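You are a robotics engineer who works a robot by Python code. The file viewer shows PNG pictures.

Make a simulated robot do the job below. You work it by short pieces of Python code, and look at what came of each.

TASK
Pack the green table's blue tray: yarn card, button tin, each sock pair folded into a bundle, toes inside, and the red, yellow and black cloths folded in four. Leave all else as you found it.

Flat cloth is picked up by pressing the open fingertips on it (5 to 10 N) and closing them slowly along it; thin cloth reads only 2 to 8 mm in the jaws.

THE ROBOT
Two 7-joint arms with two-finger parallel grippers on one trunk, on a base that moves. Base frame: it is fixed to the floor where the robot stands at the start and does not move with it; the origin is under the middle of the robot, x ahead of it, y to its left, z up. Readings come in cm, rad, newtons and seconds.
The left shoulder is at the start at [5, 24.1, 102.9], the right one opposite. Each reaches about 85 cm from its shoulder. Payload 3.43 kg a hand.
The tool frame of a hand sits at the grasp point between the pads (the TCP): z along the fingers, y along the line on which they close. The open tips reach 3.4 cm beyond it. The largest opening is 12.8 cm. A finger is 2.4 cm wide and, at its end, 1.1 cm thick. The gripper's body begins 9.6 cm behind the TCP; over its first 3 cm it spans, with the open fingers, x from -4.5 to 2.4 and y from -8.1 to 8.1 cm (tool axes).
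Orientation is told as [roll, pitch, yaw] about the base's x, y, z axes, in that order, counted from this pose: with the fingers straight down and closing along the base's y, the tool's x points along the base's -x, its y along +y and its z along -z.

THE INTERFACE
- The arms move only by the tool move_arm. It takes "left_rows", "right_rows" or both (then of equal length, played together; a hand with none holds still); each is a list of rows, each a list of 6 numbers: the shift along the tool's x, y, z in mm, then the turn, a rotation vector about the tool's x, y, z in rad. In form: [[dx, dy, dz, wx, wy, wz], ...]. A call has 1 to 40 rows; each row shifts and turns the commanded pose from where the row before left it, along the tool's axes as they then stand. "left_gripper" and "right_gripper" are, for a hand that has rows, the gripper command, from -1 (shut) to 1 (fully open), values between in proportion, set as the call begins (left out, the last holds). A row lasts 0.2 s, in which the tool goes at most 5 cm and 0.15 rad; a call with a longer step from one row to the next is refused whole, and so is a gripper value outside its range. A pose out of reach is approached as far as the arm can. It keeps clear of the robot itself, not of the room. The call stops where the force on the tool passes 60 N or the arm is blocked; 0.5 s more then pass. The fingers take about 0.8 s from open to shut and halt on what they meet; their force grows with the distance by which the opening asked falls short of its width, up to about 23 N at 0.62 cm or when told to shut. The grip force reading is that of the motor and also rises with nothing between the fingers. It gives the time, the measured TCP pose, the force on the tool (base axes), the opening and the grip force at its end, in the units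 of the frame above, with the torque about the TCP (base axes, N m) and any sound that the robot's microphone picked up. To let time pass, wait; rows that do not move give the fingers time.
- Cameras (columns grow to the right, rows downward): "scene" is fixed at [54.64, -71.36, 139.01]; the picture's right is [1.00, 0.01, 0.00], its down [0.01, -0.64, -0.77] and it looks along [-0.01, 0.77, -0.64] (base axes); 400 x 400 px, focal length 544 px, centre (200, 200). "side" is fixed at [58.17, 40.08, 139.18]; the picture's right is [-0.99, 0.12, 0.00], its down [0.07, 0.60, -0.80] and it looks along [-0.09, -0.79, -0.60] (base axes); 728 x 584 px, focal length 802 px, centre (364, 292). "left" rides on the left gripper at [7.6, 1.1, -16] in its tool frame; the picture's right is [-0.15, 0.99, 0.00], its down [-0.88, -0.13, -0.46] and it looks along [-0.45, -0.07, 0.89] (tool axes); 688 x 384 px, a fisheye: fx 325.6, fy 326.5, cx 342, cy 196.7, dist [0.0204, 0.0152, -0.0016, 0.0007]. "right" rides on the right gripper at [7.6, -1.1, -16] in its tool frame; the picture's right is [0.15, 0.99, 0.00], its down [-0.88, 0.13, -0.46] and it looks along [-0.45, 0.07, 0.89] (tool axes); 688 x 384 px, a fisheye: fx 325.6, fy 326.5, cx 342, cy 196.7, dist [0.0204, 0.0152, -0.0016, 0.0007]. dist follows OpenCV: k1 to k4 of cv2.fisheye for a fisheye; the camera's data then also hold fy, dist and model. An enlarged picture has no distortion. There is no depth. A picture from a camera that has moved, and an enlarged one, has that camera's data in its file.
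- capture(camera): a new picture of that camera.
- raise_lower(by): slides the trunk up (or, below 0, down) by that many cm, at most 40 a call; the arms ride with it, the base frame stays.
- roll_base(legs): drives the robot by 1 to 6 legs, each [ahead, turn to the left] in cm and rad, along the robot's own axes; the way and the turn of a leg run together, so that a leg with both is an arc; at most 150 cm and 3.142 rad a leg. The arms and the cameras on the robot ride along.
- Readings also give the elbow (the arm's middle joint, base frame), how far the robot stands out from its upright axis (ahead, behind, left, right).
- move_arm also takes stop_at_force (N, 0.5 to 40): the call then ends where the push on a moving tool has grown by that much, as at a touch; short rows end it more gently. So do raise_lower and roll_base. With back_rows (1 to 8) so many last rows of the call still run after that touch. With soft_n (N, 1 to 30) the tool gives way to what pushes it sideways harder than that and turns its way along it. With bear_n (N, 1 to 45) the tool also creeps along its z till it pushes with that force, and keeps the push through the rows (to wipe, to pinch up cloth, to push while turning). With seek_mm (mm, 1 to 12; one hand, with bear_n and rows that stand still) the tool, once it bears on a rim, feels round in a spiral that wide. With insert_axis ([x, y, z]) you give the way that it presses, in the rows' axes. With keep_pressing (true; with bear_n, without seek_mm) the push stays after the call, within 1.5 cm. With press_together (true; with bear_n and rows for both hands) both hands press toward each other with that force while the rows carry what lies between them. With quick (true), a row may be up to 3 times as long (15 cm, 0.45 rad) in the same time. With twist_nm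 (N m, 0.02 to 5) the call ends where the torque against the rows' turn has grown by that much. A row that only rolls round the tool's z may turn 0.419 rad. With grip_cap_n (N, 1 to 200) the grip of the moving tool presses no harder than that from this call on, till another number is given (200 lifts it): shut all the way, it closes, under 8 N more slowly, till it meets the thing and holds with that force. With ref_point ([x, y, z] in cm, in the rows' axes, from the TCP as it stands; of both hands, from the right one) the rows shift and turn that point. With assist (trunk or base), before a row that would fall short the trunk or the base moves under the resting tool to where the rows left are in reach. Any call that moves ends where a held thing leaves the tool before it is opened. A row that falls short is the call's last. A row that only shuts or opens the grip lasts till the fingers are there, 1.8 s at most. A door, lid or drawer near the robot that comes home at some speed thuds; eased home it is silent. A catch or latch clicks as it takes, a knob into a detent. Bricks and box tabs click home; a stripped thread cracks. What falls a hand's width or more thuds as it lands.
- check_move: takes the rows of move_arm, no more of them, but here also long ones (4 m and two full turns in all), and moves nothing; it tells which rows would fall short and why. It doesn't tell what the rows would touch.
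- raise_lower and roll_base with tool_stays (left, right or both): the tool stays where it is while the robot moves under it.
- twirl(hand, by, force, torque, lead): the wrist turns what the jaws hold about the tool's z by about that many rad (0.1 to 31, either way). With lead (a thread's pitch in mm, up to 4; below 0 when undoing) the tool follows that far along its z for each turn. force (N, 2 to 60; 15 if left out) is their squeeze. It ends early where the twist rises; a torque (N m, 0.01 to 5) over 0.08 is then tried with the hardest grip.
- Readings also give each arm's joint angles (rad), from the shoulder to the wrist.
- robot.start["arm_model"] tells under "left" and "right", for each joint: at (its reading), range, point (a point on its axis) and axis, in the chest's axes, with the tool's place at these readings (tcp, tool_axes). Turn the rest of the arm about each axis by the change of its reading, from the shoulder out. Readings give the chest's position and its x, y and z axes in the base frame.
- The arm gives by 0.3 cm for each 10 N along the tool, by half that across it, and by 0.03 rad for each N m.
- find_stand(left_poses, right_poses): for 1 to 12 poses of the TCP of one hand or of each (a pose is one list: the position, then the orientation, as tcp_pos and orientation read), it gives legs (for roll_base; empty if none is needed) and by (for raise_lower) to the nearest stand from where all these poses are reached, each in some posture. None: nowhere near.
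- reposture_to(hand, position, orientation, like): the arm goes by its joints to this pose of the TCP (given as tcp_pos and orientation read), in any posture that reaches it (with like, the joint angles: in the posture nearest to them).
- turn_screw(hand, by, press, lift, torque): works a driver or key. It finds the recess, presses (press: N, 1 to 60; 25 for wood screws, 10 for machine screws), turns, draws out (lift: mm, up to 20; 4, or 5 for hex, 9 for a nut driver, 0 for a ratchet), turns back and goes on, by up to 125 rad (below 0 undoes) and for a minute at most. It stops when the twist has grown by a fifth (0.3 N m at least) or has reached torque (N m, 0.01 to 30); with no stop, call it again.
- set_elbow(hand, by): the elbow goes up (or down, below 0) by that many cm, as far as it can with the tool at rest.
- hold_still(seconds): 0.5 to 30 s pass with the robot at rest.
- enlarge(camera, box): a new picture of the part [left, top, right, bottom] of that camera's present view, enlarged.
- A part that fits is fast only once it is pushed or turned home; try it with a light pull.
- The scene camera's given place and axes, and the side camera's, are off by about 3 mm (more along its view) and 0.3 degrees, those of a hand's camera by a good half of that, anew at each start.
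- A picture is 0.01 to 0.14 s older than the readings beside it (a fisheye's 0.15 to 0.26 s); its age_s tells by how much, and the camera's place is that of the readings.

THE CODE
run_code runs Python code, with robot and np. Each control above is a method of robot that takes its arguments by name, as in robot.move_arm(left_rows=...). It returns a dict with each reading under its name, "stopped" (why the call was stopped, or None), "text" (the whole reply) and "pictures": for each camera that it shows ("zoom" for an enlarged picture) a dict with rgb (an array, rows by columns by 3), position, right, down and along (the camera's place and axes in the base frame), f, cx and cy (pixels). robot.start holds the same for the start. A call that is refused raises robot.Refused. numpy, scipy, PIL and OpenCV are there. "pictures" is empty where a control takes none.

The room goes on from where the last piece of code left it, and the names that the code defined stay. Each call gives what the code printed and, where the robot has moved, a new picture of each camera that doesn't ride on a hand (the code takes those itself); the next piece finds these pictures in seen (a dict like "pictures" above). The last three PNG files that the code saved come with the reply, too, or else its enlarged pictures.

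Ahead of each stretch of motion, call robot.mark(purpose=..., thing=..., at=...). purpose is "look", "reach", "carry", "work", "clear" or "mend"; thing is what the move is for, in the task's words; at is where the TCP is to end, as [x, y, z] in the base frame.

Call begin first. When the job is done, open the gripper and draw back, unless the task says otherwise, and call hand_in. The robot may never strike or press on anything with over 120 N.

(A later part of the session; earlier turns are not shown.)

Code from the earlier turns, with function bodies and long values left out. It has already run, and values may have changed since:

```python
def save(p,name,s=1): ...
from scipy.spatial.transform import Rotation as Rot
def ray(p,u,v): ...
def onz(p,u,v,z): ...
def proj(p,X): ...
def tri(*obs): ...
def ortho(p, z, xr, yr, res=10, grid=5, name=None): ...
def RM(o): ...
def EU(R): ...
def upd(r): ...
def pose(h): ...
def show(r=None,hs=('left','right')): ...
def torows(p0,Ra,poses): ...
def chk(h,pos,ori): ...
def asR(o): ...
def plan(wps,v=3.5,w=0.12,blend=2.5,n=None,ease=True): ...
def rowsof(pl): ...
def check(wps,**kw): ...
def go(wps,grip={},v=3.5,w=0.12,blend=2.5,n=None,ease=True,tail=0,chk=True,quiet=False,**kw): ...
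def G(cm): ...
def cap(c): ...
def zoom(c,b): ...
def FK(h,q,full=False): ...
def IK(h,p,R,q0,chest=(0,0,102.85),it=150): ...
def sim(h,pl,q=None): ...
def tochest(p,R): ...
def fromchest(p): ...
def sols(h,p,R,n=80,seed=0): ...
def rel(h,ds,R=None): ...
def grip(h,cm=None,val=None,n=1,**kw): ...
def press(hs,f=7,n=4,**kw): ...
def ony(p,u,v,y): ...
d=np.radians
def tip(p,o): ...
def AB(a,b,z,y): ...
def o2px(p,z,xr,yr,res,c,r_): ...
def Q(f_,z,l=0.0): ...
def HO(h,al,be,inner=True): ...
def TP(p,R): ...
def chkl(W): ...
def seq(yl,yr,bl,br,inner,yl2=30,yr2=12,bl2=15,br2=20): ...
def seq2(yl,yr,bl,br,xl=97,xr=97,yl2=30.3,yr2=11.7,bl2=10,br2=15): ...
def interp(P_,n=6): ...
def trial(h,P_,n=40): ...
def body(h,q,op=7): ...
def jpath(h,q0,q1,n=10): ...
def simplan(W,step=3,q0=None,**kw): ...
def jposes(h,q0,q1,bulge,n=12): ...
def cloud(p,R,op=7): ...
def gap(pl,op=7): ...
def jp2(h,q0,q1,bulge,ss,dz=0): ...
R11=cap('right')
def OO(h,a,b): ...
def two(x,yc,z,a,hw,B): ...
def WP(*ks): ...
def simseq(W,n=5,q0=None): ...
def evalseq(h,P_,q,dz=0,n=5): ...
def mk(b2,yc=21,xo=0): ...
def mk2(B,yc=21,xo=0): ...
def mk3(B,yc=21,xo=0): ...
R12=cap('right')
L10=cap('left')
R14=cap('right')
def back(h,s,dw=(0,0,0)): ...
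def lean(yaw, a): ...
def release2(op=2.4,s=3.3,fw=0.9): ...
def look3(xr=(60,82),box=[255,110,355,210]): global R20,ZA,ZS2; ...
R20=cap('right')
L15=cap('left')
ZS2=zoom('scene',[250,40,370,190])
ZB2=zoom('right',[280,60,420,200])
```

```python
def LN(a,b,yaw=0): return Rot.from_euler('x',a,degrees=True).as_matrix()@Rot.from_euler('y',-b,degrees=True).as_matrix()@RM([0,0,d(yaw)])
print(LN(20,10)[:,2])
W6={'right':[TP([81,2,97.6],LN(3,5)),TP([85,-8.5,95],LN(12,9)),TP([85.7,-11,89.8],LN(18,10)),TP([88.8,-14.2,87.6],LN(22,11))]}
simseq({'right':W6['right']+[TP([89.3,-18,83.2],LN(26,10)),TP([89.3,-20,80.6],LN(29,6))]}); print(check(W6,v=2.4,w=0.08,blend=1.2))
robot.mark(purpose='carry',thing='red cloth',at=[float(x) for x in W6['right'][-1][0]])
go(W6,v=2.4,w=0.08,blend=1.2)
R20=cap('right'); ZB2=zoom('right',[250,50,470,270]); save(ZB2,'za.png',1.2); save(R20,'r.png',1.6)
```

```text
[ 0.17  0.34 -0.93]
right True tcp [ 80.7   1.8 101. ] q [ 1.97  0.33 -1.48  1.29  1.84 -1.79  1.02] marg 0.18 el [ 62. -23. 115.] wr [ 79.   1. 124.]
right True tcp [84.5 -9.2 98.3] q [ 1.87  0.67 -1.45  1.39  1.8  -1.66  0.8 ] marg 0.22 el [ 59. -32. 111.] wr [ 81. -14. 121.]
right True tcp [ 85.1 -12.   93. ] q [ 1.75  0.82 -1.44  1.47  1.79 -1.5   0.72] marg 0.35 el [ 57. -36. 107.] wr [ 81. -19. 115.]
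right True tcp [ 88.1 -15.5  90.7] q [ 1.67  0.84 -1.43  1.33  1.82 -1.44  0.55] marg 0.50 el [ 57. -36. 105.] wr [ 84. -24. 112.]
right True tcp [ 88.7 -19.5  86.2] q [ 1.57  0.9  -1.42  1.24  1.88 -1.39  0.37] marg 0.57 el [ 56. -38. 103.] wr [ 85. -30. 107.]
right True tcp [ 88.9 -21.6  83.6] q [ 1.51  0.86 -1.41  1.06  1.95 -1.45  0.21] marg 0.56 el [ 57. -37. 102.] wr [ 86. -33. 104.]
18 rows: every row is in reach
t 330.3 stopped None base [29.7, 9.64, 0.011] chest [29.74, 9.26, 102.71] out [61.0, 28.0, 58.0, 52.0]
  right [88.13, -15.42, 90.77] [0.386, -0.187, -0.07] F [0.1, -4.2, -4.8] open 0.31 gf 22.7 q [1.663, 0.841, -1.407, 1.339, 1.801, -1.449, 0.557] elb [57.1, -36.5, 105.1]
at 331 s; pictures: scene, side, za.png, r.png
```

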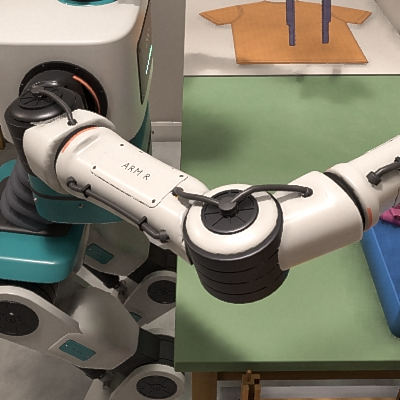

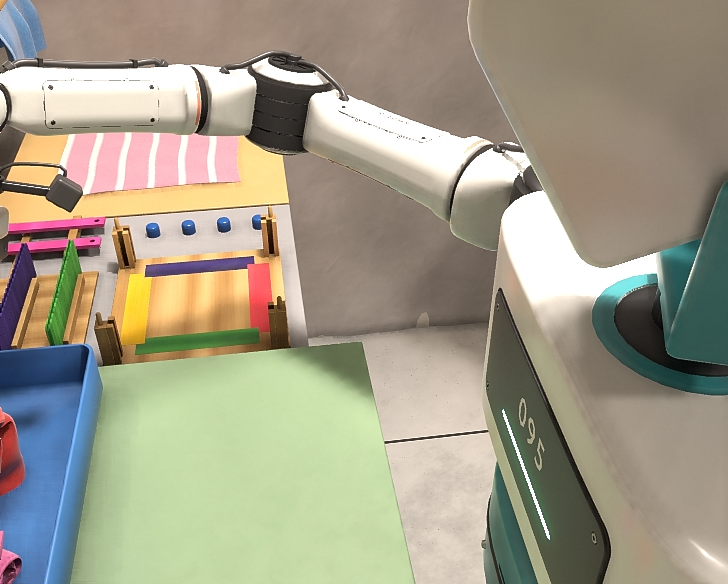

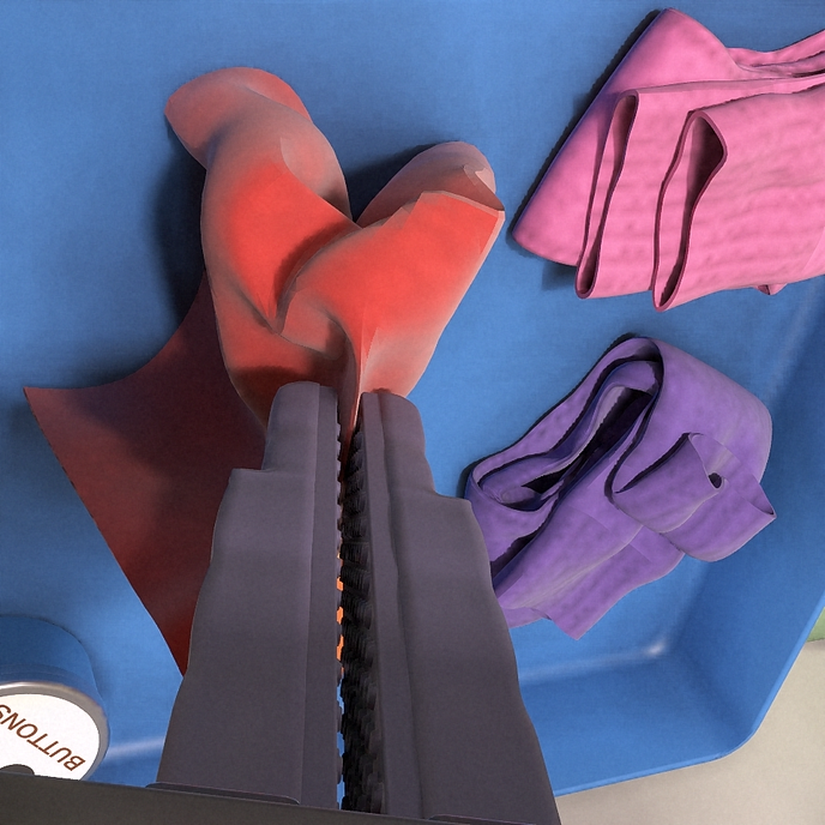

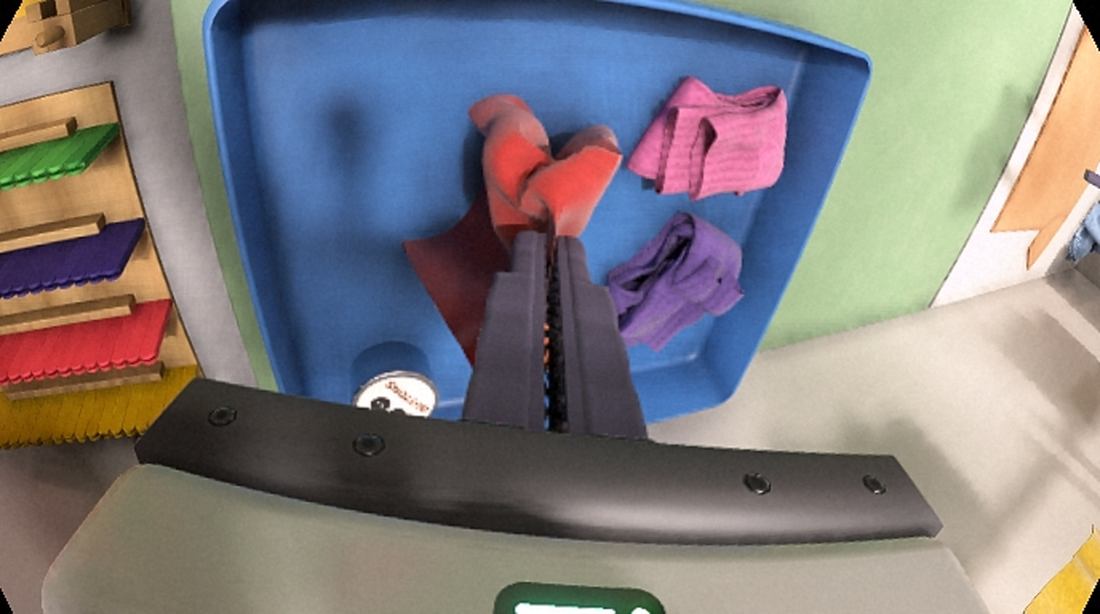

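```python
R20=cap('right'); ZB2=zoom('right',[230,50,470,290]); save(ZB2,'za.png',1.2)
p,R=pose('right'); tp_=p+3.4*R[:,2]; print(tp_)
o,dd=ray(R20,402/1.6,241/1.6)
for z in (78.5,80,82,84,86): X=o+dd*(z-o[2])/dd[2]; print(X,np.linalg.norm(X-tp_))
ZD=zoom('side',[0,380,100,560]); save(ZD,'zb.png')
ortho(ZB2,78.4,(78,102),(-28,6),res=25,grid=2,name='o1.png');
```

```text
[ 88.8  -14.18  87.68]
[ 92.97 -18.82  78.5 ] 11.093855291357771
[ 92.05 -18.99  80.  ] 9.621377913164523
[ 90.81 -19.22  82.  ] 7.852087841459803
[ 89.58 -19.45  84.  ] 6.472080769583325
[ 88.35 -19.68  86.  ] 5.767889648906115
at 331 s; pictures: za.png, zb.png, o1.png
```

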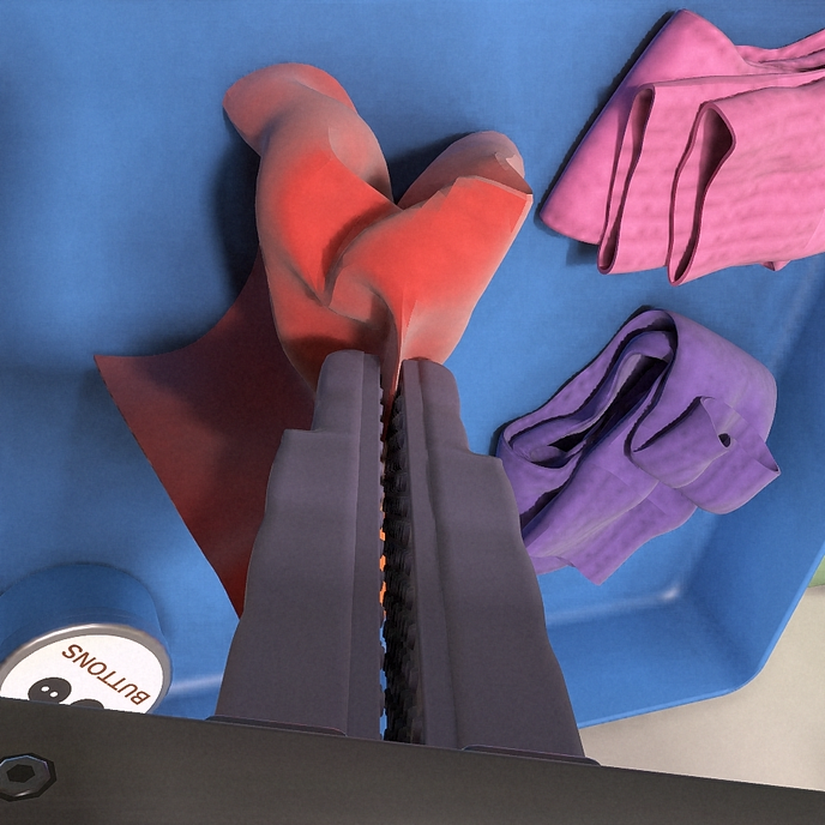

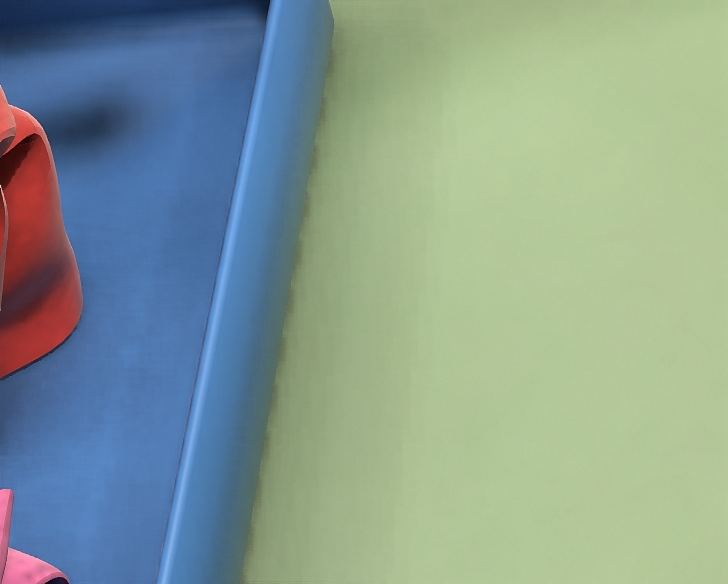

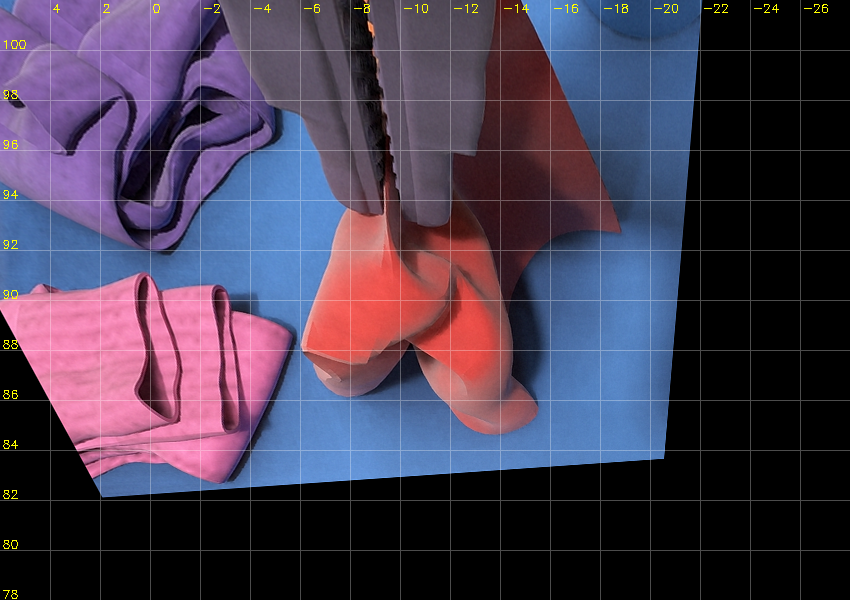

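```python
def LY(a,b,yaw=90): return Rot.from_euler('z',yaw,degrees=True).as_matrix()@LN(a,b)
W7={'right':[TP([86.5,-14,93],LY(12,9,8)),TP([82.5,-15.5,97.2],LY(4,7,35)),TP([75.5,-17,96.8],LY(0,6,75)),TP([73,-17.5,92],LY(0,6,90))]}
simseq({'right':W7['right']+[TP([80,-17.5,86.5],LY(15,6)),TP([86,-17.5,82.5],LY(10,4)),TP([91.3,-17.5,80.5],LY(-3,0))]}); print(check(W7,v=2.4,w=0.11,blend=1.5))
robot.mark(purpose='mend',thing='red cloth',at=[float(x) for x in W7['right'][-1][0]])
go(W7,v=2.4,w=0.11,blend=1.5)
R20=cap('right'); ZB2=zoom('right',[230,50,470,290]); save(ZB2,'za.png',1.2); ZD=zoom('side',[20,280,260,500]); save(ZD,'zb.png',1.2)
```

```text
right True tcp [ 86.1 -14.8  96.3] q [ 1.81  0.74 -1.43  1.29  1.78 -1.68  0.49] marg 0.33 el [ 59. -34. 109.] wr [ 83. -20. 119.]
right True tcp [ 82.3 -15.9 100.6] q [ 1.91  0.72 -1.41  1.31  1.8  -1.88  0.07] marg 0.13 el [ 58. -34. 111.] wr [ 81. -19. 124.]
right True tcp [ 75.4 -17.4 100.2] q [ 1.89  0.89 -1.34  1.6   1.86 -1.95 -0.48] marg 0.06 el [ 55. -38. 110.] wr [ 75. -20. 124.]
right True tcp [ 73.  -17.9  95.4] q [ 1.79  0.99 -1.33  1.77  1.86 -1.88 -0.71] marg 0.06 el [ 53. -40. 107.] wr [ 73. -20. 119.]
right True tcp [ 80.9 -17.9  89.8] q [ 1.69  0.68 -1.45  1.16  1.81 -1.96 -0.99] marg 0.05 el [ 60. -33. 106.] wr [ 87. -20. 112.]
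right True tcp [ 86.6 -17.7  85.8] q [ 1.65  0.54 -1.49  0.93  1.69 -1.84 -1.14] marg 0.05 el [ 62. -29. 105.] wr [ 91. -19. 109.]
right True tcp [ 91.1 -17.5  83.9] q [ 1.63  0.55 -1.52  1.02  1.55 -1.62 -1.1 ] marg 0.17 el [ 62. -29. 105.] wr [ 90. -17. 107.]
18 rows: every row is in reach
t 334.8 stopped None base [29.7, 9.64, 0.011] chest [29.74, 9.26, 102.77] out [52.0, 28.0, 58.0, 56.0]
  right [73.09, -17.8, 95.44] [0.009, -0.108, 1.566] F [-0.1, 1.3, -1.9] open 0.31 gf 22.8 q [1.901, 0.998, -1.482, 1.759, 1.908, -1.819, -0.724] elb [52.5, -39.7, 108.9]
at 336 s; pictures: scene, side, za.png, zb.png
```

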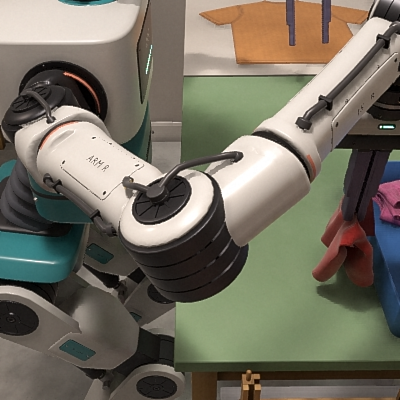

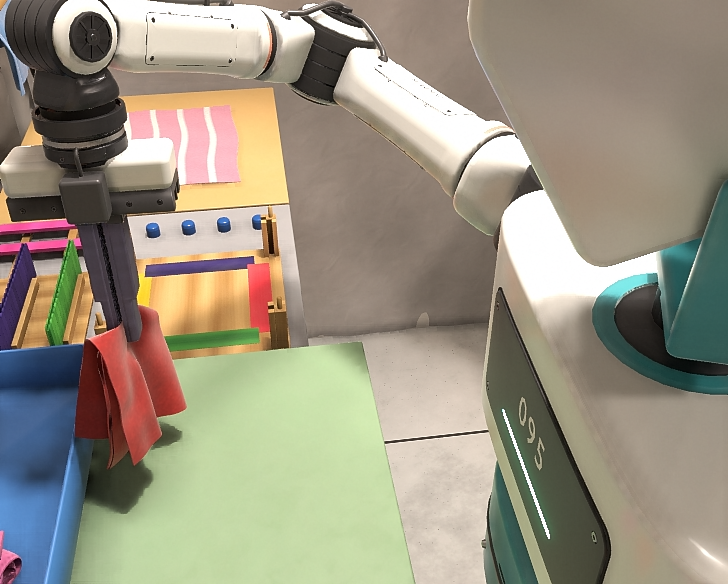

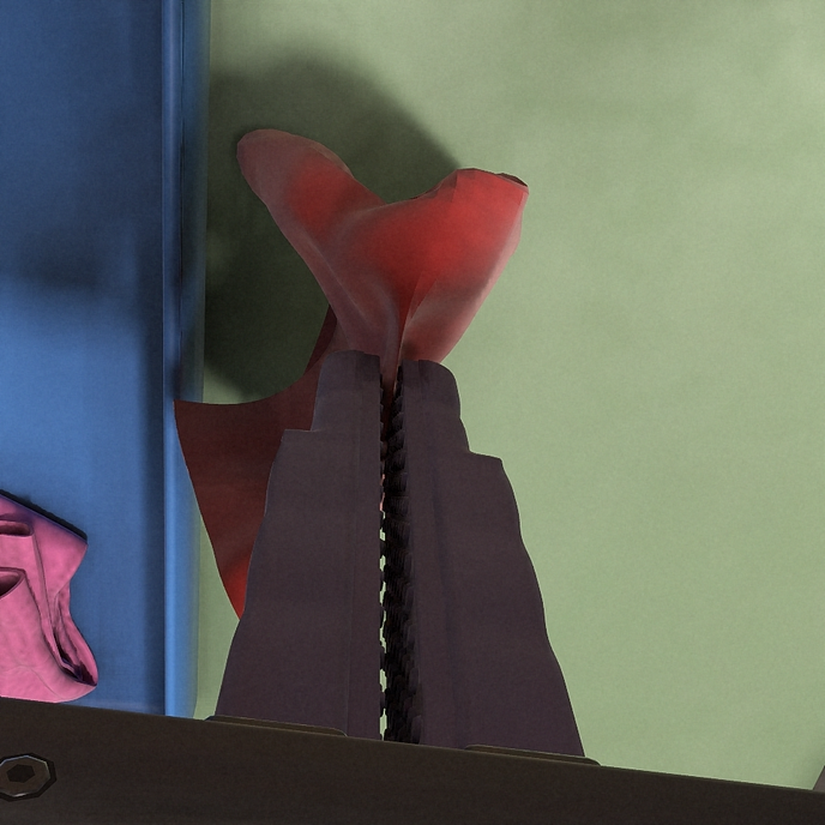

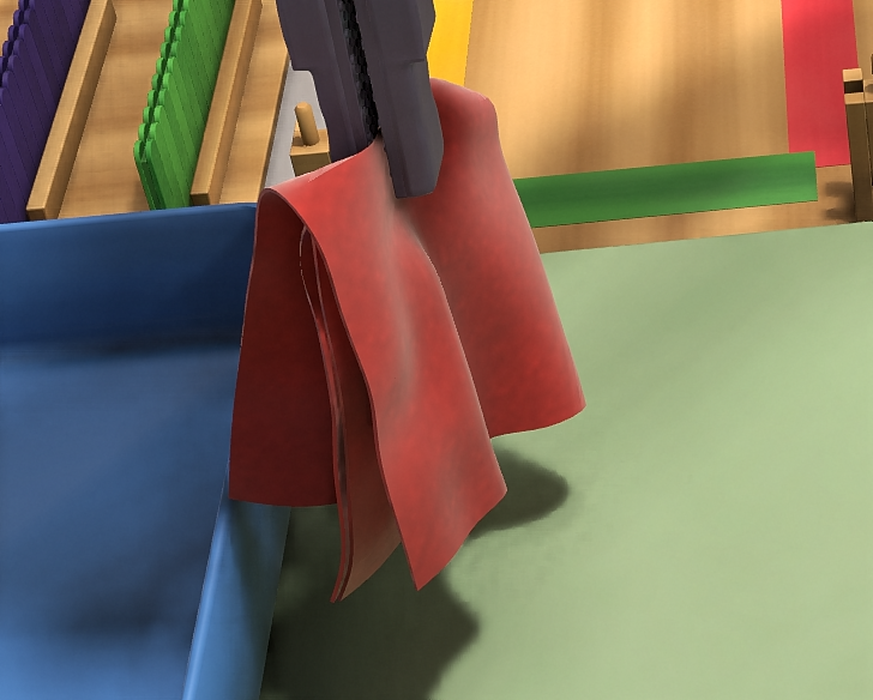

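```python
print('lead corner',tri((ZD,230/1.2,497/1.2),(ZB2,175/1.2,402/1.2)))
ZS2=zoom('scene',[300,190,400,310]); save(ZS2,'za.png',2)
for n,u,v,y in [('inner corners',335,602,-10),('trail corner',417,590,-10.5),('ridge end',270,187,-11.7),('trail tube',585,407,-21),('flute',507,490,-14.5)]: print(n,ony(ZD,u/1.2,v/1.2,y))
print('tube',onz(ZB2,245/1.2,135/1.2,81.5),'rim',onz(ZB2,172/1.2,300/1.2,84),onz(ZB2,205/1.2,300/1.2,78))
```

```text
lead corner (array([ 78.52, -13.  ,  84.54]), [0.1, 0.1])
inner corners [ 75.36 -10.    83.08]
trail corner [ 73.22 -10.5   82.71]
ridge end [ 74.6  -11.7   96.89]
trail tube [ 69.58 -21.    79.05]
flute [ 71.08 -14.5   82.28]
tube [ 77.41 -19.98  81.5 ] rim [ 78.88 -15.87  84.  ] [ 78.8  -13.51  78.  ]
at 336 s; pictures: za.png
```

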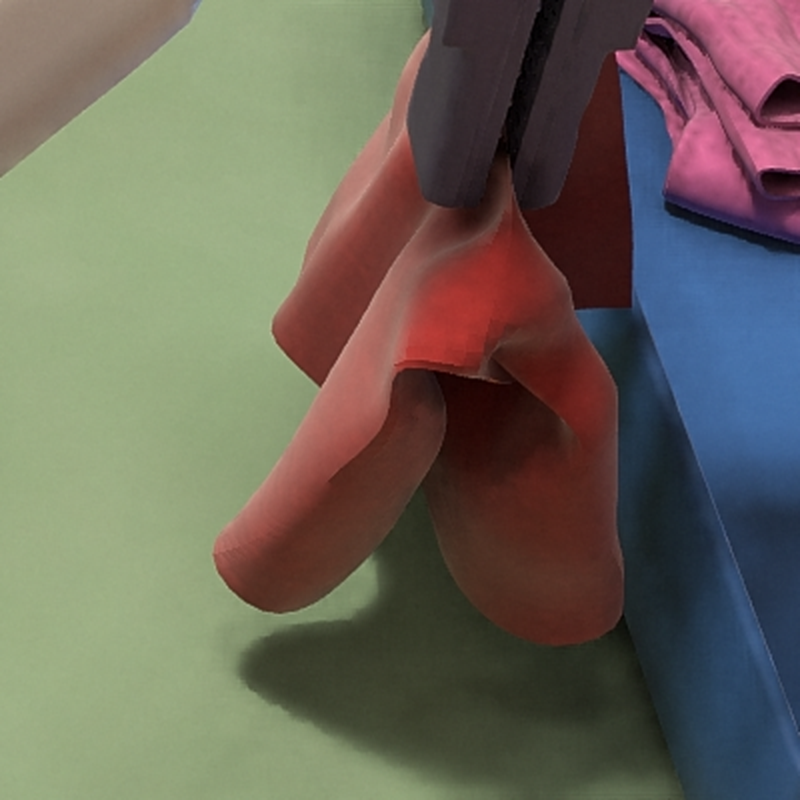

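```python
W8={'right':[TP([72.0,-17.5,89.7],LY(0,3,97)),TP([76,-17.7,89.2],LY(5,0,96)),TP([80.5,-18,88.0],LY(10,-1,92))]}
print(check(W8,v=1.5,w=0.06,blend=0.8))
robot.mark(purpose='carry',thing='red cloth',at=[float(x) for x in W8['right'][-1][0]])
go(W8,v=1.5,w=0.06,blend=0.8)
def look4():
    global R20,ZB2,ZD,ZS2
    R20=cap('right'); ZB2=zoom('right',[230,50,470,290]); save(ZB2,'za.png',1.1); ZD=zoom('side',[0,330,220,550]); save(ZD,'zb.png',1.1); ZS2=zoom('scene',[310,200,400,310]); save(ZS2,'zc.png',1.7)
look4()
```

```text
11 rows: every row is in reach
t 338.5 stopped None base [29.7, 9.64, 0.011] chest [29.73, 9.26, 102.78] out [60.0, 28.0, 58.0, 48.0]
  right [81.03, -17.99, 91.38] [0.169, 0.016, 1.613] F [0.1, 0.1, -2.3] open 0.31 gf 23.2 q [1.866, 0.677, -1.677, 1.267, 1.847, -1.866, -0.995] elb [59.4, -32.5, 110.0]
at 339 s; pictures: scene, side, za.png, zb.png, zc.png
```

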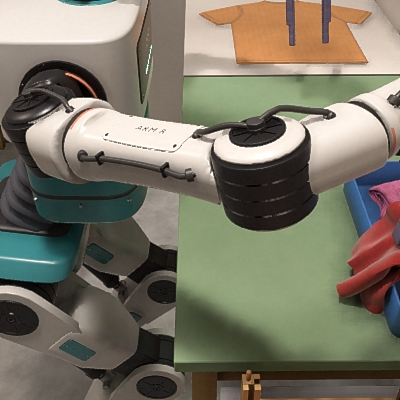

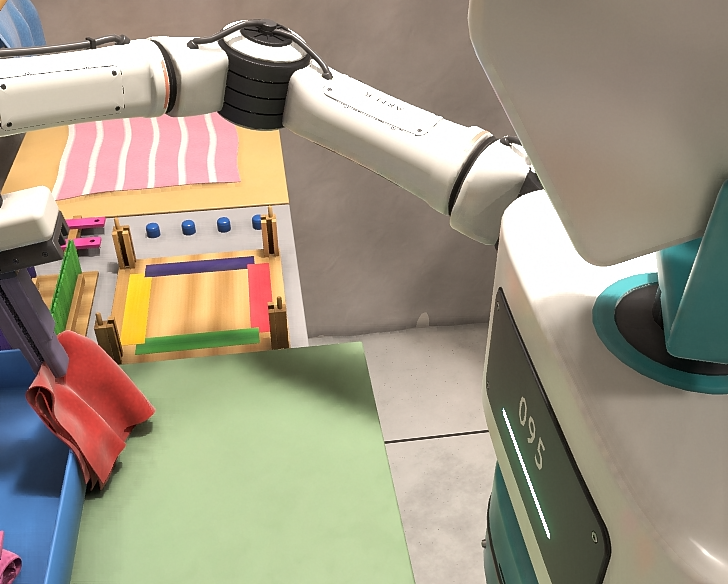

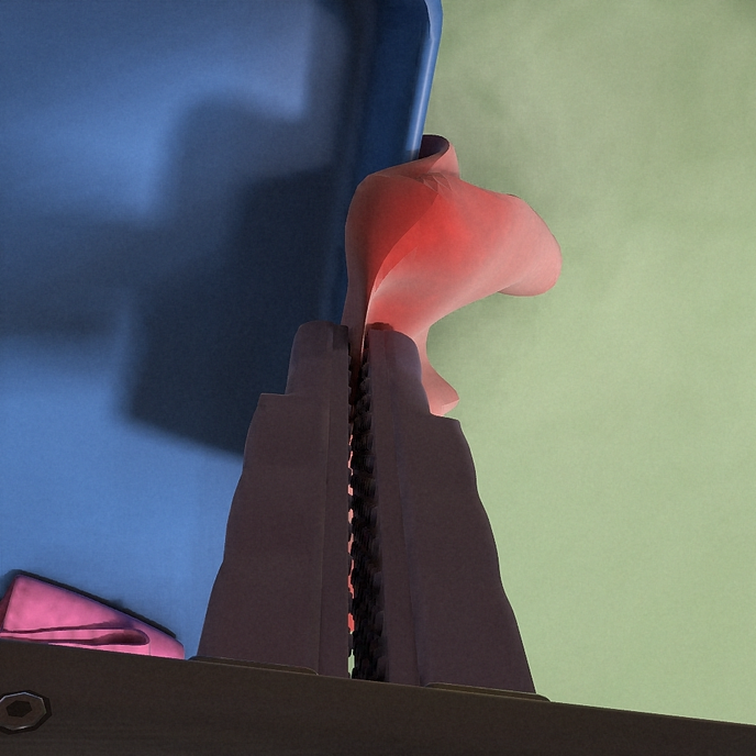

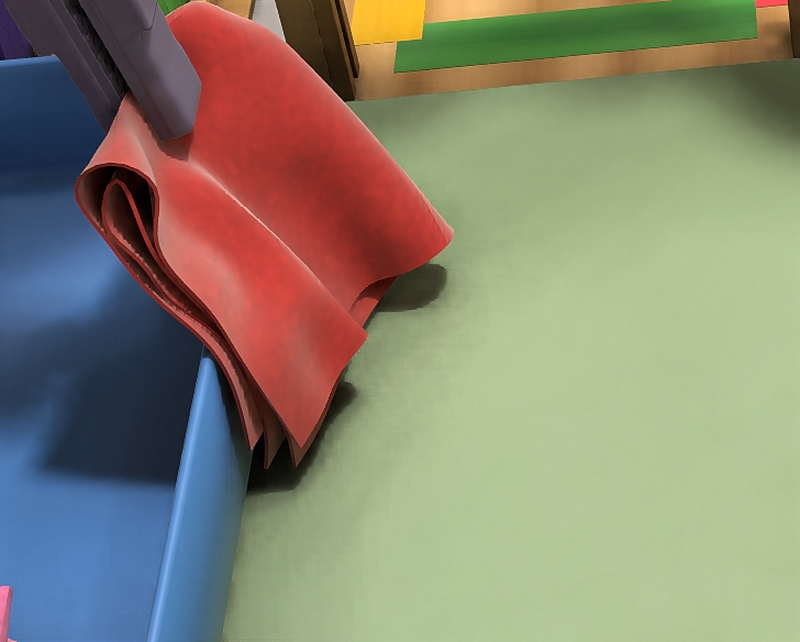

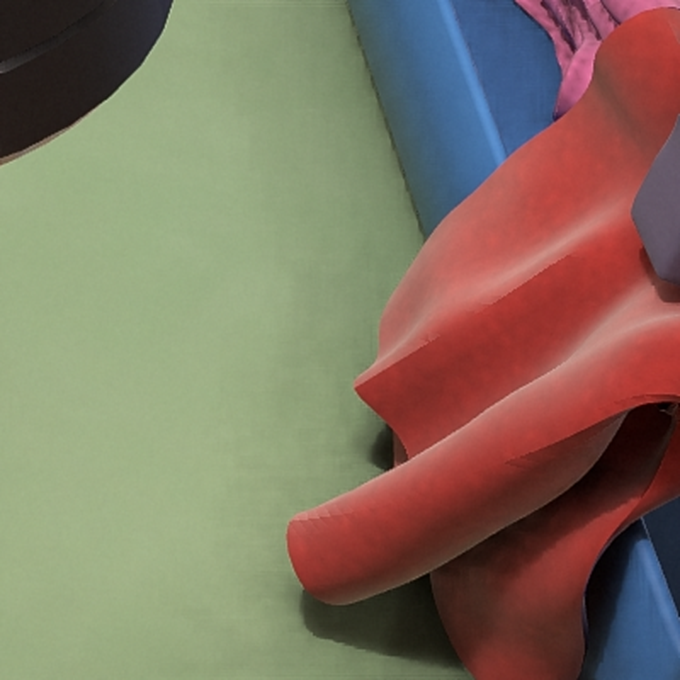

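```python
W9={'right':[TP([84,-17.8,85.2],LY(12,2,90)),TP([88,-17.3,82.0],LY(9,3,90)),TP([91.0,-17,80.6],LY(1,2,90))]}
print(check(W9,v=1.5,w=0.06,blend=0.8))
robot.mark(purpose='carry',thing='red cloth',at=[float(x) for x in W9['right'][-1][0]])
go(W9,v=1.5,w=0.06,blend=0.8)
R20=cap('right'); ZB2=zoom('right',[260,50,560,300]); save(ZB2,'za.png',1.3); ZD=zoom('side',[0,360,160,560]); save(ZD,'zb.png',1.0)
ortho(R20,78.6,(76,104),(-28,0),res=25,grid=2,name='o1.png');
```

```text
11 rows: every row is in reach
t 341.2 stopped None base [29.7, 9.64, 0.011] chest [29.74, 9.27, 102.82] out [68.0, 28.0, 58.0, 43.0]
  right [91.1, -17.09, 83.92] [0.017, -0.037, 1.565] F [-0.2, -0.1, -1.9] open 0.31 gf 23.3 q [1.71, 0.492, -1.707, 0.883, 1.751, -1.597, -1.175] elb [63.0, -27.5, 106.5]
at 341 s; pictures: scene, side, za.png, zb.png, o1.png
```

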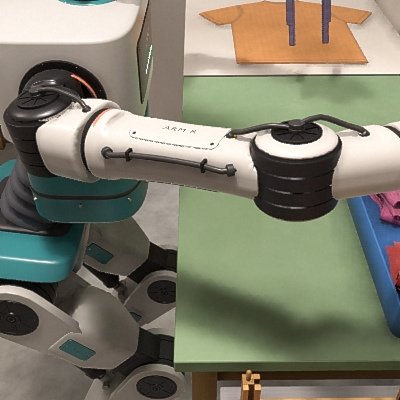

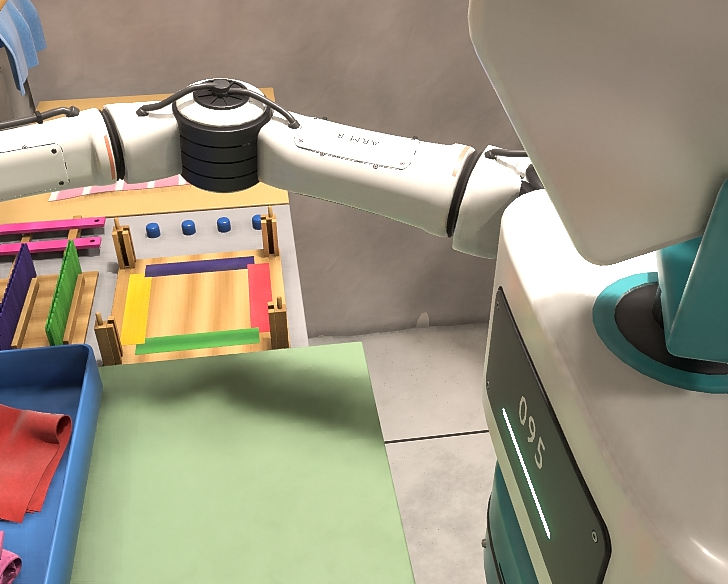

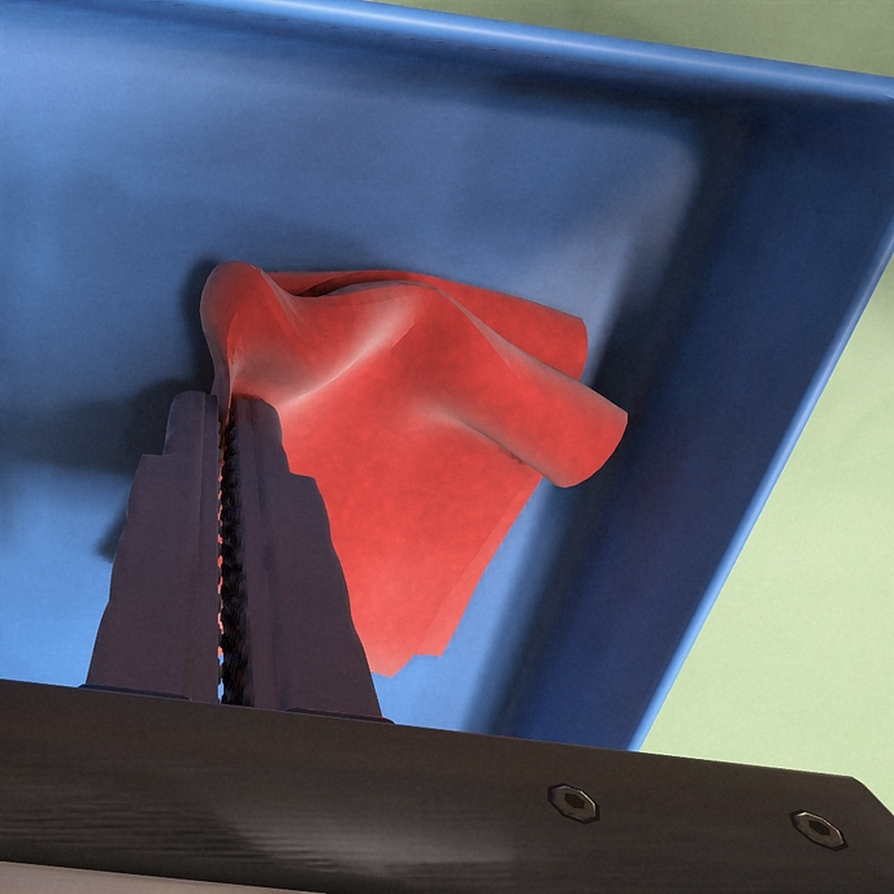

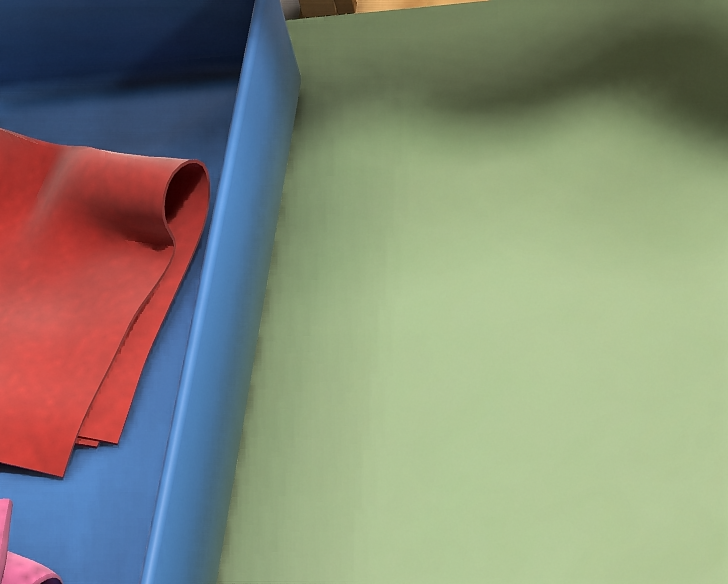

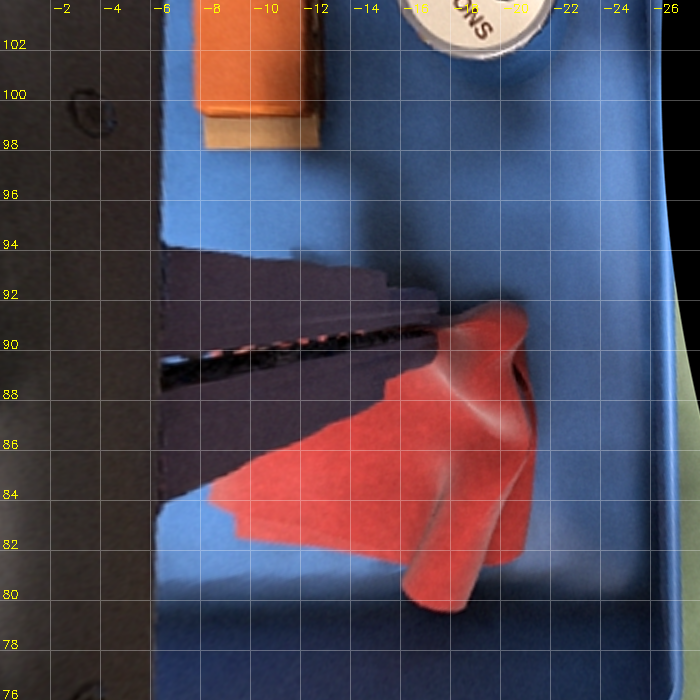

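```python
pl=plan({'right':[TP([92.0,-17,81.6],LY(-3,2,90)),TP([93.6,-17,85.3],LY(-12,3,90)),TP([92.5,-17,89],LY(-22,5,90))]},v=1.6,w=0.08,blend=0.8)
rows=[[0.]*6]*2+rowsof(pl)['right_rows']
print(robot.check_move(right_rows=rows)['text'],[ (p-23.6*R[:,2]).round(1) for p,R in pl['right']])
robot.mark(purpose='clear',thing='red cloth',at=[float(x) for x in pl['right'][-1][0]])
show(upd(robot.move_arm(right_rows=rows,right_gripper=G(4.0),grip_cap_n=200)),['right'])
R20=cap('right'); ZB2=zoom('right',[280,60,560,310]); save(ZB2,'za.png',1.3); ZD=zoom('side',[0,360,160,560]); save(ZD,'zb.png',1.0)
ortho(R20,78.6,(76,104),(-28,0),res=25,grid=2,name='o1.png');
```

```text
every row is in reach [array([ 91.2, -18. , 107.9]), array([ 90.5, -18. , 108.7]), array([ 89.4, -18.1, 110. ]), array([ 88.4, -18.3, 111.2]), array([ 86.7, -18.6, 112.2]), array([ 84.6, -19. , 113.1]), array([ 83.1, -19.2, 113.7]), array([ 82.4, -19.4, 113.9])]
t 344.0 stopped None base [29.7, 9.64, 0.011] chest [29.74, 9.25, 102.82] out [66.0, 28.0, 58.0, 51.0]
  right [91.21, -17.33, 92.22] [-0.382, -0.079, 1.604] F [-0.5, -0.9, -0.6] open 3.98 gf 0.0 q [1.857, 0.789, -1.656, 1.408, 1.597, -1.363, -0.953] elb [57.4, -35.2, 109.2]
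at 344 s; pictures: scene, side, za.png, zb.png, o1.png
```

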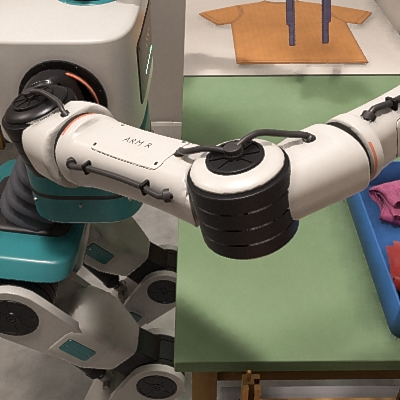

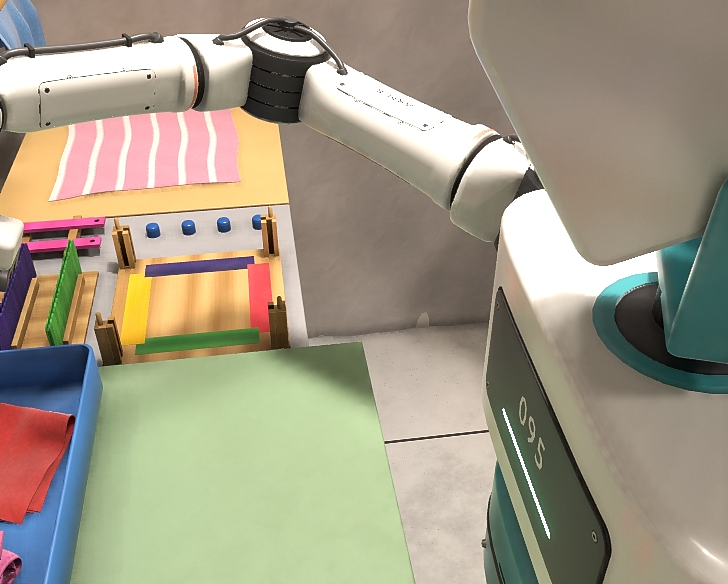

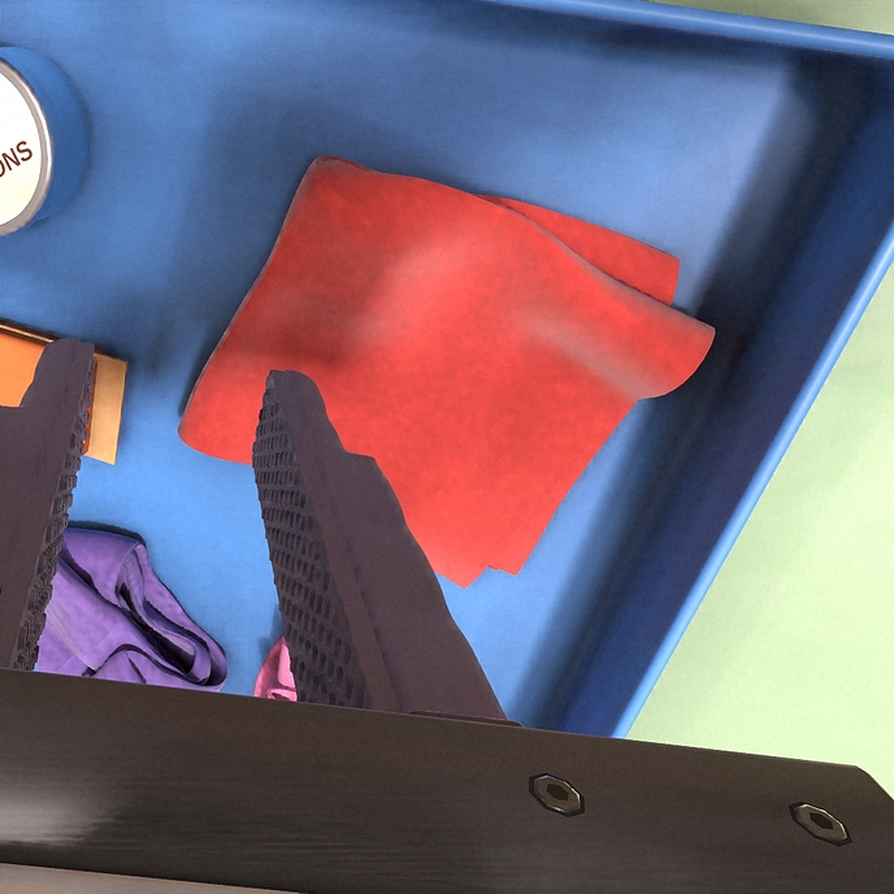

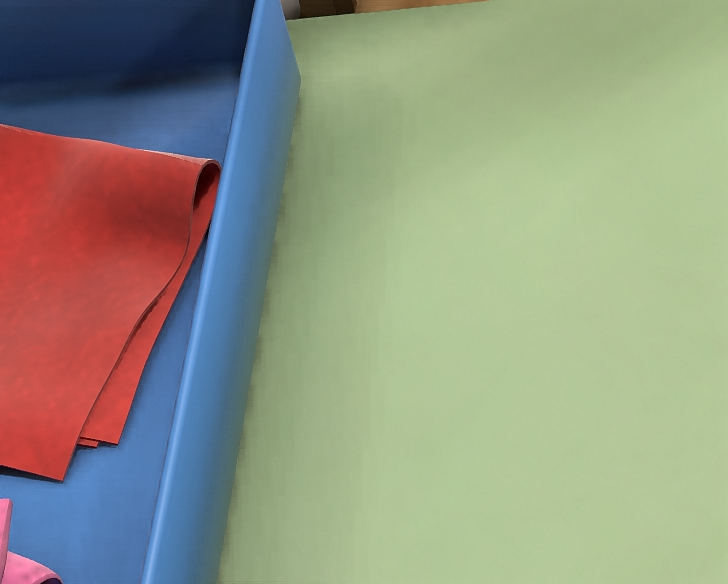

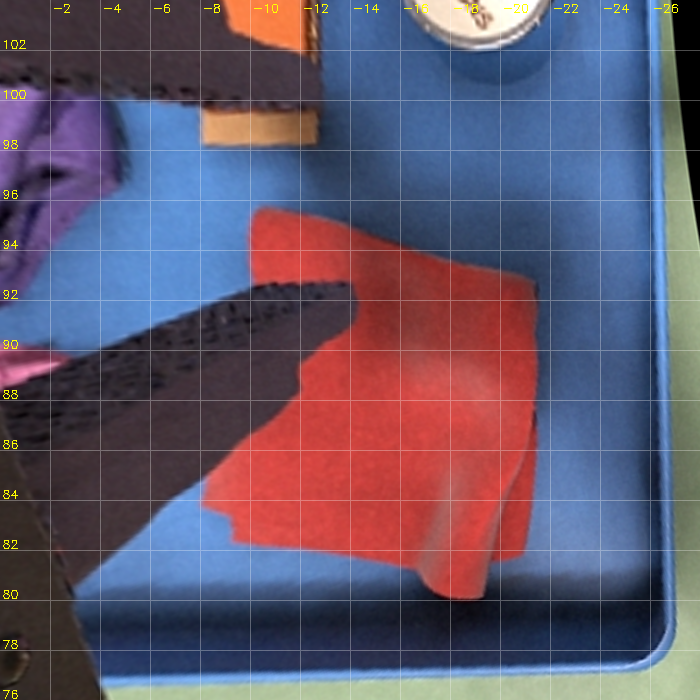

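```python
print('yellow left corner',tri((R11,602/1.6,120/1.6),(R12,626/1.6,154/1.6),(L10,818/1.6,265/1.6),(R14,287/1.6,257/1.6)))
print('back',tri((L10,850/1.6,267/1.6),(L10,850/1.6,267/1.6),(R14,250/1.6,270/1.6))[0])
for u,v in [(287,257),(274,187),(270,120),(261,60),(259,0)]: print(onz(R14,u/1.6,v/1.6,110.2))
BY=(14,14)
gy=two(98.3,11.0,112.3,40,9.2,BY)
PY={h:(gy[h][0]-6.5*gy[h][1][:,2],gy[h][1]) for h in gy}
W10={'left':[TP([83,34,95],OO('left',-35,18)),PY['left']],'right':[TP([90,-11,95.5],OO('right',-22,10)),PY['right']]}
q1=simplan(W10,v=3.5,w=0.13,step=3); print(gap(plan(W10,v=3.5,w=0.13))); print(check(W10,v=3.5,w=0.13))
KY=[gy,two(90,11.3,115.5,22,9.25,BY),two(82,12,116,-2,9.3,BY),two(78,18,111,-28,9.35,BY),two(78.5,21,105,-45,9.4,BY),two(63,21,86.3,-84,9.5,BY),two(68,21,85.3,-97,9.5,BY),two(75.5,21,79.9,-120,9.5,BY)]
Wt={h:W10[h]+WP(*KY)[h] for h in W10}; simseq(Wt); print(chkl(Wt))
```

```text
yellow left corner (array([ 97.89,  21.98, 110.72]), [0.11, 0.08, 0.21, 0.09])
back [ 98.6   22.29 112.93]
[100.54  24.02 110.2 ]
[ 99.55  17.15 110.2 ]
[ 97.21  11.29 110.2 ]
[ 97.26   7.63 110.2 ]
[ 96.17   4.1  110.2 ]
left 19 rows
   0 True tcp [75.92 43.89 92.38] q [ 1.78  1.24 -1.48  1.64  1.96 -1.58 -1.14] minz 88.7 maxx 82.9 el [ 46.  62. 105.] wr [ 73.  53. 114.]
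   3 True tcp [77.75 40.23 94.23] q [ 1.78  1.34 -1.45  1.93  1.78 -1.28 -1.04] minz 89.3 maxx 83.3 el [ 43.  63. 105.] wr [ 68.  48. 114.]
   6 True tcp [79.8  36.16 96.3 ] q [ 1.75  1.4  -1.46  2.2   1.38 -0.96 -0.81] minz 90.7 maxx 85.3 el [ 41.  64. 104.] wr [ 63.  44. 111.]
   9 True tcp [82.62 32.39 98.84] q [ 1.63  1.35 -1.5   2.34  0.65 -0.77 -0.36] minz 93.4 maxx 87.2 el [ 43.  63. 103.] wr [ 61.  39. 106.]
  12 True tcp [ 85.73  28.73 101.56] q [ 1.4   1.17 -1.48  2.3  -0.17 -0.84  0.05] minz 92.8 maxx 89.2 el [ 48.  61. 101.] wr [ 63.  35. 100.]
  15 True tcp [ 88.84  25.07 104.28] q [ 1.22  0.93 -1.44  2.07 -0.83 -0.93  0.28] minz 91.3 maxx 93.8 el [53. 57. 96.] wr [68. 31. 95.]
  18 True tcp [ 90.94  22.6  106.13] q [ 1.18  0.75 -1.43  1.81 -1.21 -1.    0.45] minz 91.4 maxx 96.4 el [57. 53. 94.] wr [73. 28. 91.]
  18 True tcp [ 90.94  22.6  106.13] q [ 1.18  0.75 -1.43  1.81 -1.21 -1.    0.45] minz 91.4 maxx 96.4 el [57. 53. 94.] wr [73. 28. 91.]
right 19 rows
   0 True tcp [ 91.01 -17.05  92.44] q [ 1.86  0.81 -1.65  1.47  1.57 -1.33 -0.92] minz 87.5 maxx 96.6 el [ 57. -36. 109.] wr [ 81. -19. 114.]
   3 True tcp [ 89.3  -14.79  94.23] q [ 1.87  0.99 -1.67  1.86  1.27 -1.11 -0.65] minz 88.6 maxx 95.0 el [ 53. -39. 108.] wr [ 74. -18. 112.]
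   6 True tcp [ 87.42 -12.27  96.22] q [ 1.79  1.1  -1.68  2.16  0.73 -0.98 -0.3 ] minz 90.6 maxx 92.5 el [ 51. -41. 106.] wr [ 67. -16. 107.]
   9 True tcp [87.76 -9.24 98.76] q [ 1.64  1.06 -1.67  2.25  0.15 -1.   -0.01] minz 92.1 maxx 91.8 el [ 52. -41. 104.] wr [ 65. -14. 102.]
  12 True tcp [ 88.95  -6.01 101.51] q [ 1.49  0.94 -1.66  2.17 -0.37 -1.06  0.16] minz 91.3 maxx 93.0 el [ 55. -39. 101.] wr [ 66. -11.  98.]
  15 True tcp [ 90.14  -2.78 104.26] q [ 1.39  0.79 -1.66  1.99 -0.83 -1.12  0.32] minz 90.9 maxx 95.2 el [ 58. -35.  98.] wr [70. -8. 94.]
  18 True tcp [ 90.94  -0.6  106.13] q [ 1.36  0.68 -1.67  1.8  -1.1  -1.16  0.44] minz 91.4 maxx 96.4 el [ 60. -32.  97.] wr [73. -6. 91.]
  18 True tcp [ 90.94  -0.6  106.13] q [ 1.36  0.68 -1.67  1.8  -1.1  -1.16  0.44] minz 91.4 maxx 96.4 el [ 60. -32.  97.] wr [73. -6. 91.]
[56.75 55.23 53.15 51.05 48.89 46.83 44.62 42.35 40.06 37.76 35.45 33.13 30.81 28.48 26.14 23.81 21.48 19.86 19.1 ]
19 rows: every row is in reach
left True tcp [80.3 35.1 96.9] q [ 1.73  1.4  -1.48  2.26  1.21 -0.89 -0.71] marg 0.25 el [ 41.  64. 104.] wr [ 62.  42. 110.]
left True tcp [ 90.9  22.6 106.1] q [ 1.17  0.75 -1.43  1.81 -1.21 -0.99  0.45] marg 0.18 el [57. 53. 94.] wr [73. 28. 91.]
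left True tcp [ 95.8  21.  110.2] q [ 1.28  0.63 -1.39  1.63 -1.15 -0.89  0.47] marg 0.70 el [60. 50. 96.] wr [78. 27. 95.]
left True tcp [ 86.9  21.4 114.3] q [ 1.45  0.84 -1.33  2.17 -0.32 -1.04 -0.07] marg 0.34 el [ 57.  55. 101.] wr [ 66.  27. 106.]
left True tcp [ 78.7  22.1 116.1] q [ 1.78  0.89 -1.17  2.39  0.61 -1.36 -0.27] marg 0.12 el [ 55.  57. 108.] wr [ 56.  28. 117.]
left True tcp [ 75.1  28.2 112.5] q [ 1.89  1.07 -1.04  2.29  1.32 -1.45 -0.47] marg 0.12 el [ 50.  60. 109.] wr [ 55.  34. 123.]
left True tcp [ 76.2  31.2 107.3] q [ 1.83  1.1  -1.08  2.13  1.52 -1.5  -0.6 ] marg 0.22 el [ 49.  60. 108.] wr [ 60.  37. 124.]
left True tcp [62.7 31.3 89.6] q [ 1.6   1.24 -1.22  2.33  1.86 -1.57 -0.46] marg 0.18 el [ 46.  62. 104.] wr [ 60.  37. 112.]
left True tcp [68.4 31.3 88.6] q [ 1.57  1.02 -1.29  1.94  1.92 -1.7  -0.58] marg 0.18 el [ 52.  59. 103.] wr [ 71.  37. 111.]
left True tcp [77.1 31.3 82.8] q [ 1.49  0.59 -1.43  1.1   1.96 -1.94 -0.91] marg 0.06 el [ 61.  49. 101.] wr [ 89.  37. 103.]
right True tcp [ 86.9 -11.6  96.8] q [ 1.76  1.12 -1.69  2.23  0.56 -0.97 -0.19] marg 0.29 el [ 50. -42. 106.] wr [ 65. -16. 105.]
right True tcp [ 90.9  -0.6 106.1] q [ 1.36  0.68 -1.67  1.8  -1.1  -1.16  0.44] marg 0.26 el [ 60. -33.  97.] wr [73. -6. 91.]
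right True tcp [ 95.8   1.  110.2] q [ 1.44  0.57 -1.62  1.61 -1.03 -1.05  0.48] marg 0.71 el [ 62. -30.  99.] wr [78. -5. 95.]
right True tcp [ 86.9   1.2 114.3] q [ 1.62  0.73 -1.52  2.15 -0.31 -1.17  0.01] marg 0.37 el [ 59. -34. 104.] wr [ 66.  -4. 106.]
right True tcp [ 78.7   1.9 116.1] q [ 1.89  0.7  -1.3   2.34  0.57 -1.48 -0.16] marg 0.17 el [ 59. -33. 111.] wr [ 56.  -4. 117.]
right True tcp [ 75.1   7.8 112.5] q [ 1.97  0.43 -1.18  2.12  1.08 -1.69 -0.09] marg 0.17 el [ 61. -26. 115.] wr [ 55.   2. 123.]
right True tcp [ 76.2  10.8 107.3] q [ 1.89  0.33 -1.18  1.93  1.25 -1.68 -0.11] marg 0.32 el [ 63. -23. 113.] wr [ 60.   5. 124.]
right True tcp [62.7 10.7 89.6] q [ 1.55  0.34 -1.22  2.11  1.59 -1.66  0.19] marg 0.29 el [ 65. -23. 103.] wr [ 60.   5. 112.]
right True tcp [68.4 10.7 88.6] q [ 1.49  0.32 -1.21  1.75  1.71 -1.69 -0.1 ] marg 0.32 el [ 65. -23. 101.] wr [ 71.   5. 111.]
right True tcp [77.1 10.7 82.8] q [ 1.44  0.05 -1.27  0.85  1.83 -1.87 -0.62] marg 0.14 el [ 66. -14.  99.] wr [ 89.   5. 103.]
every row is in reach
at 344 s; pictures: scene, side
```

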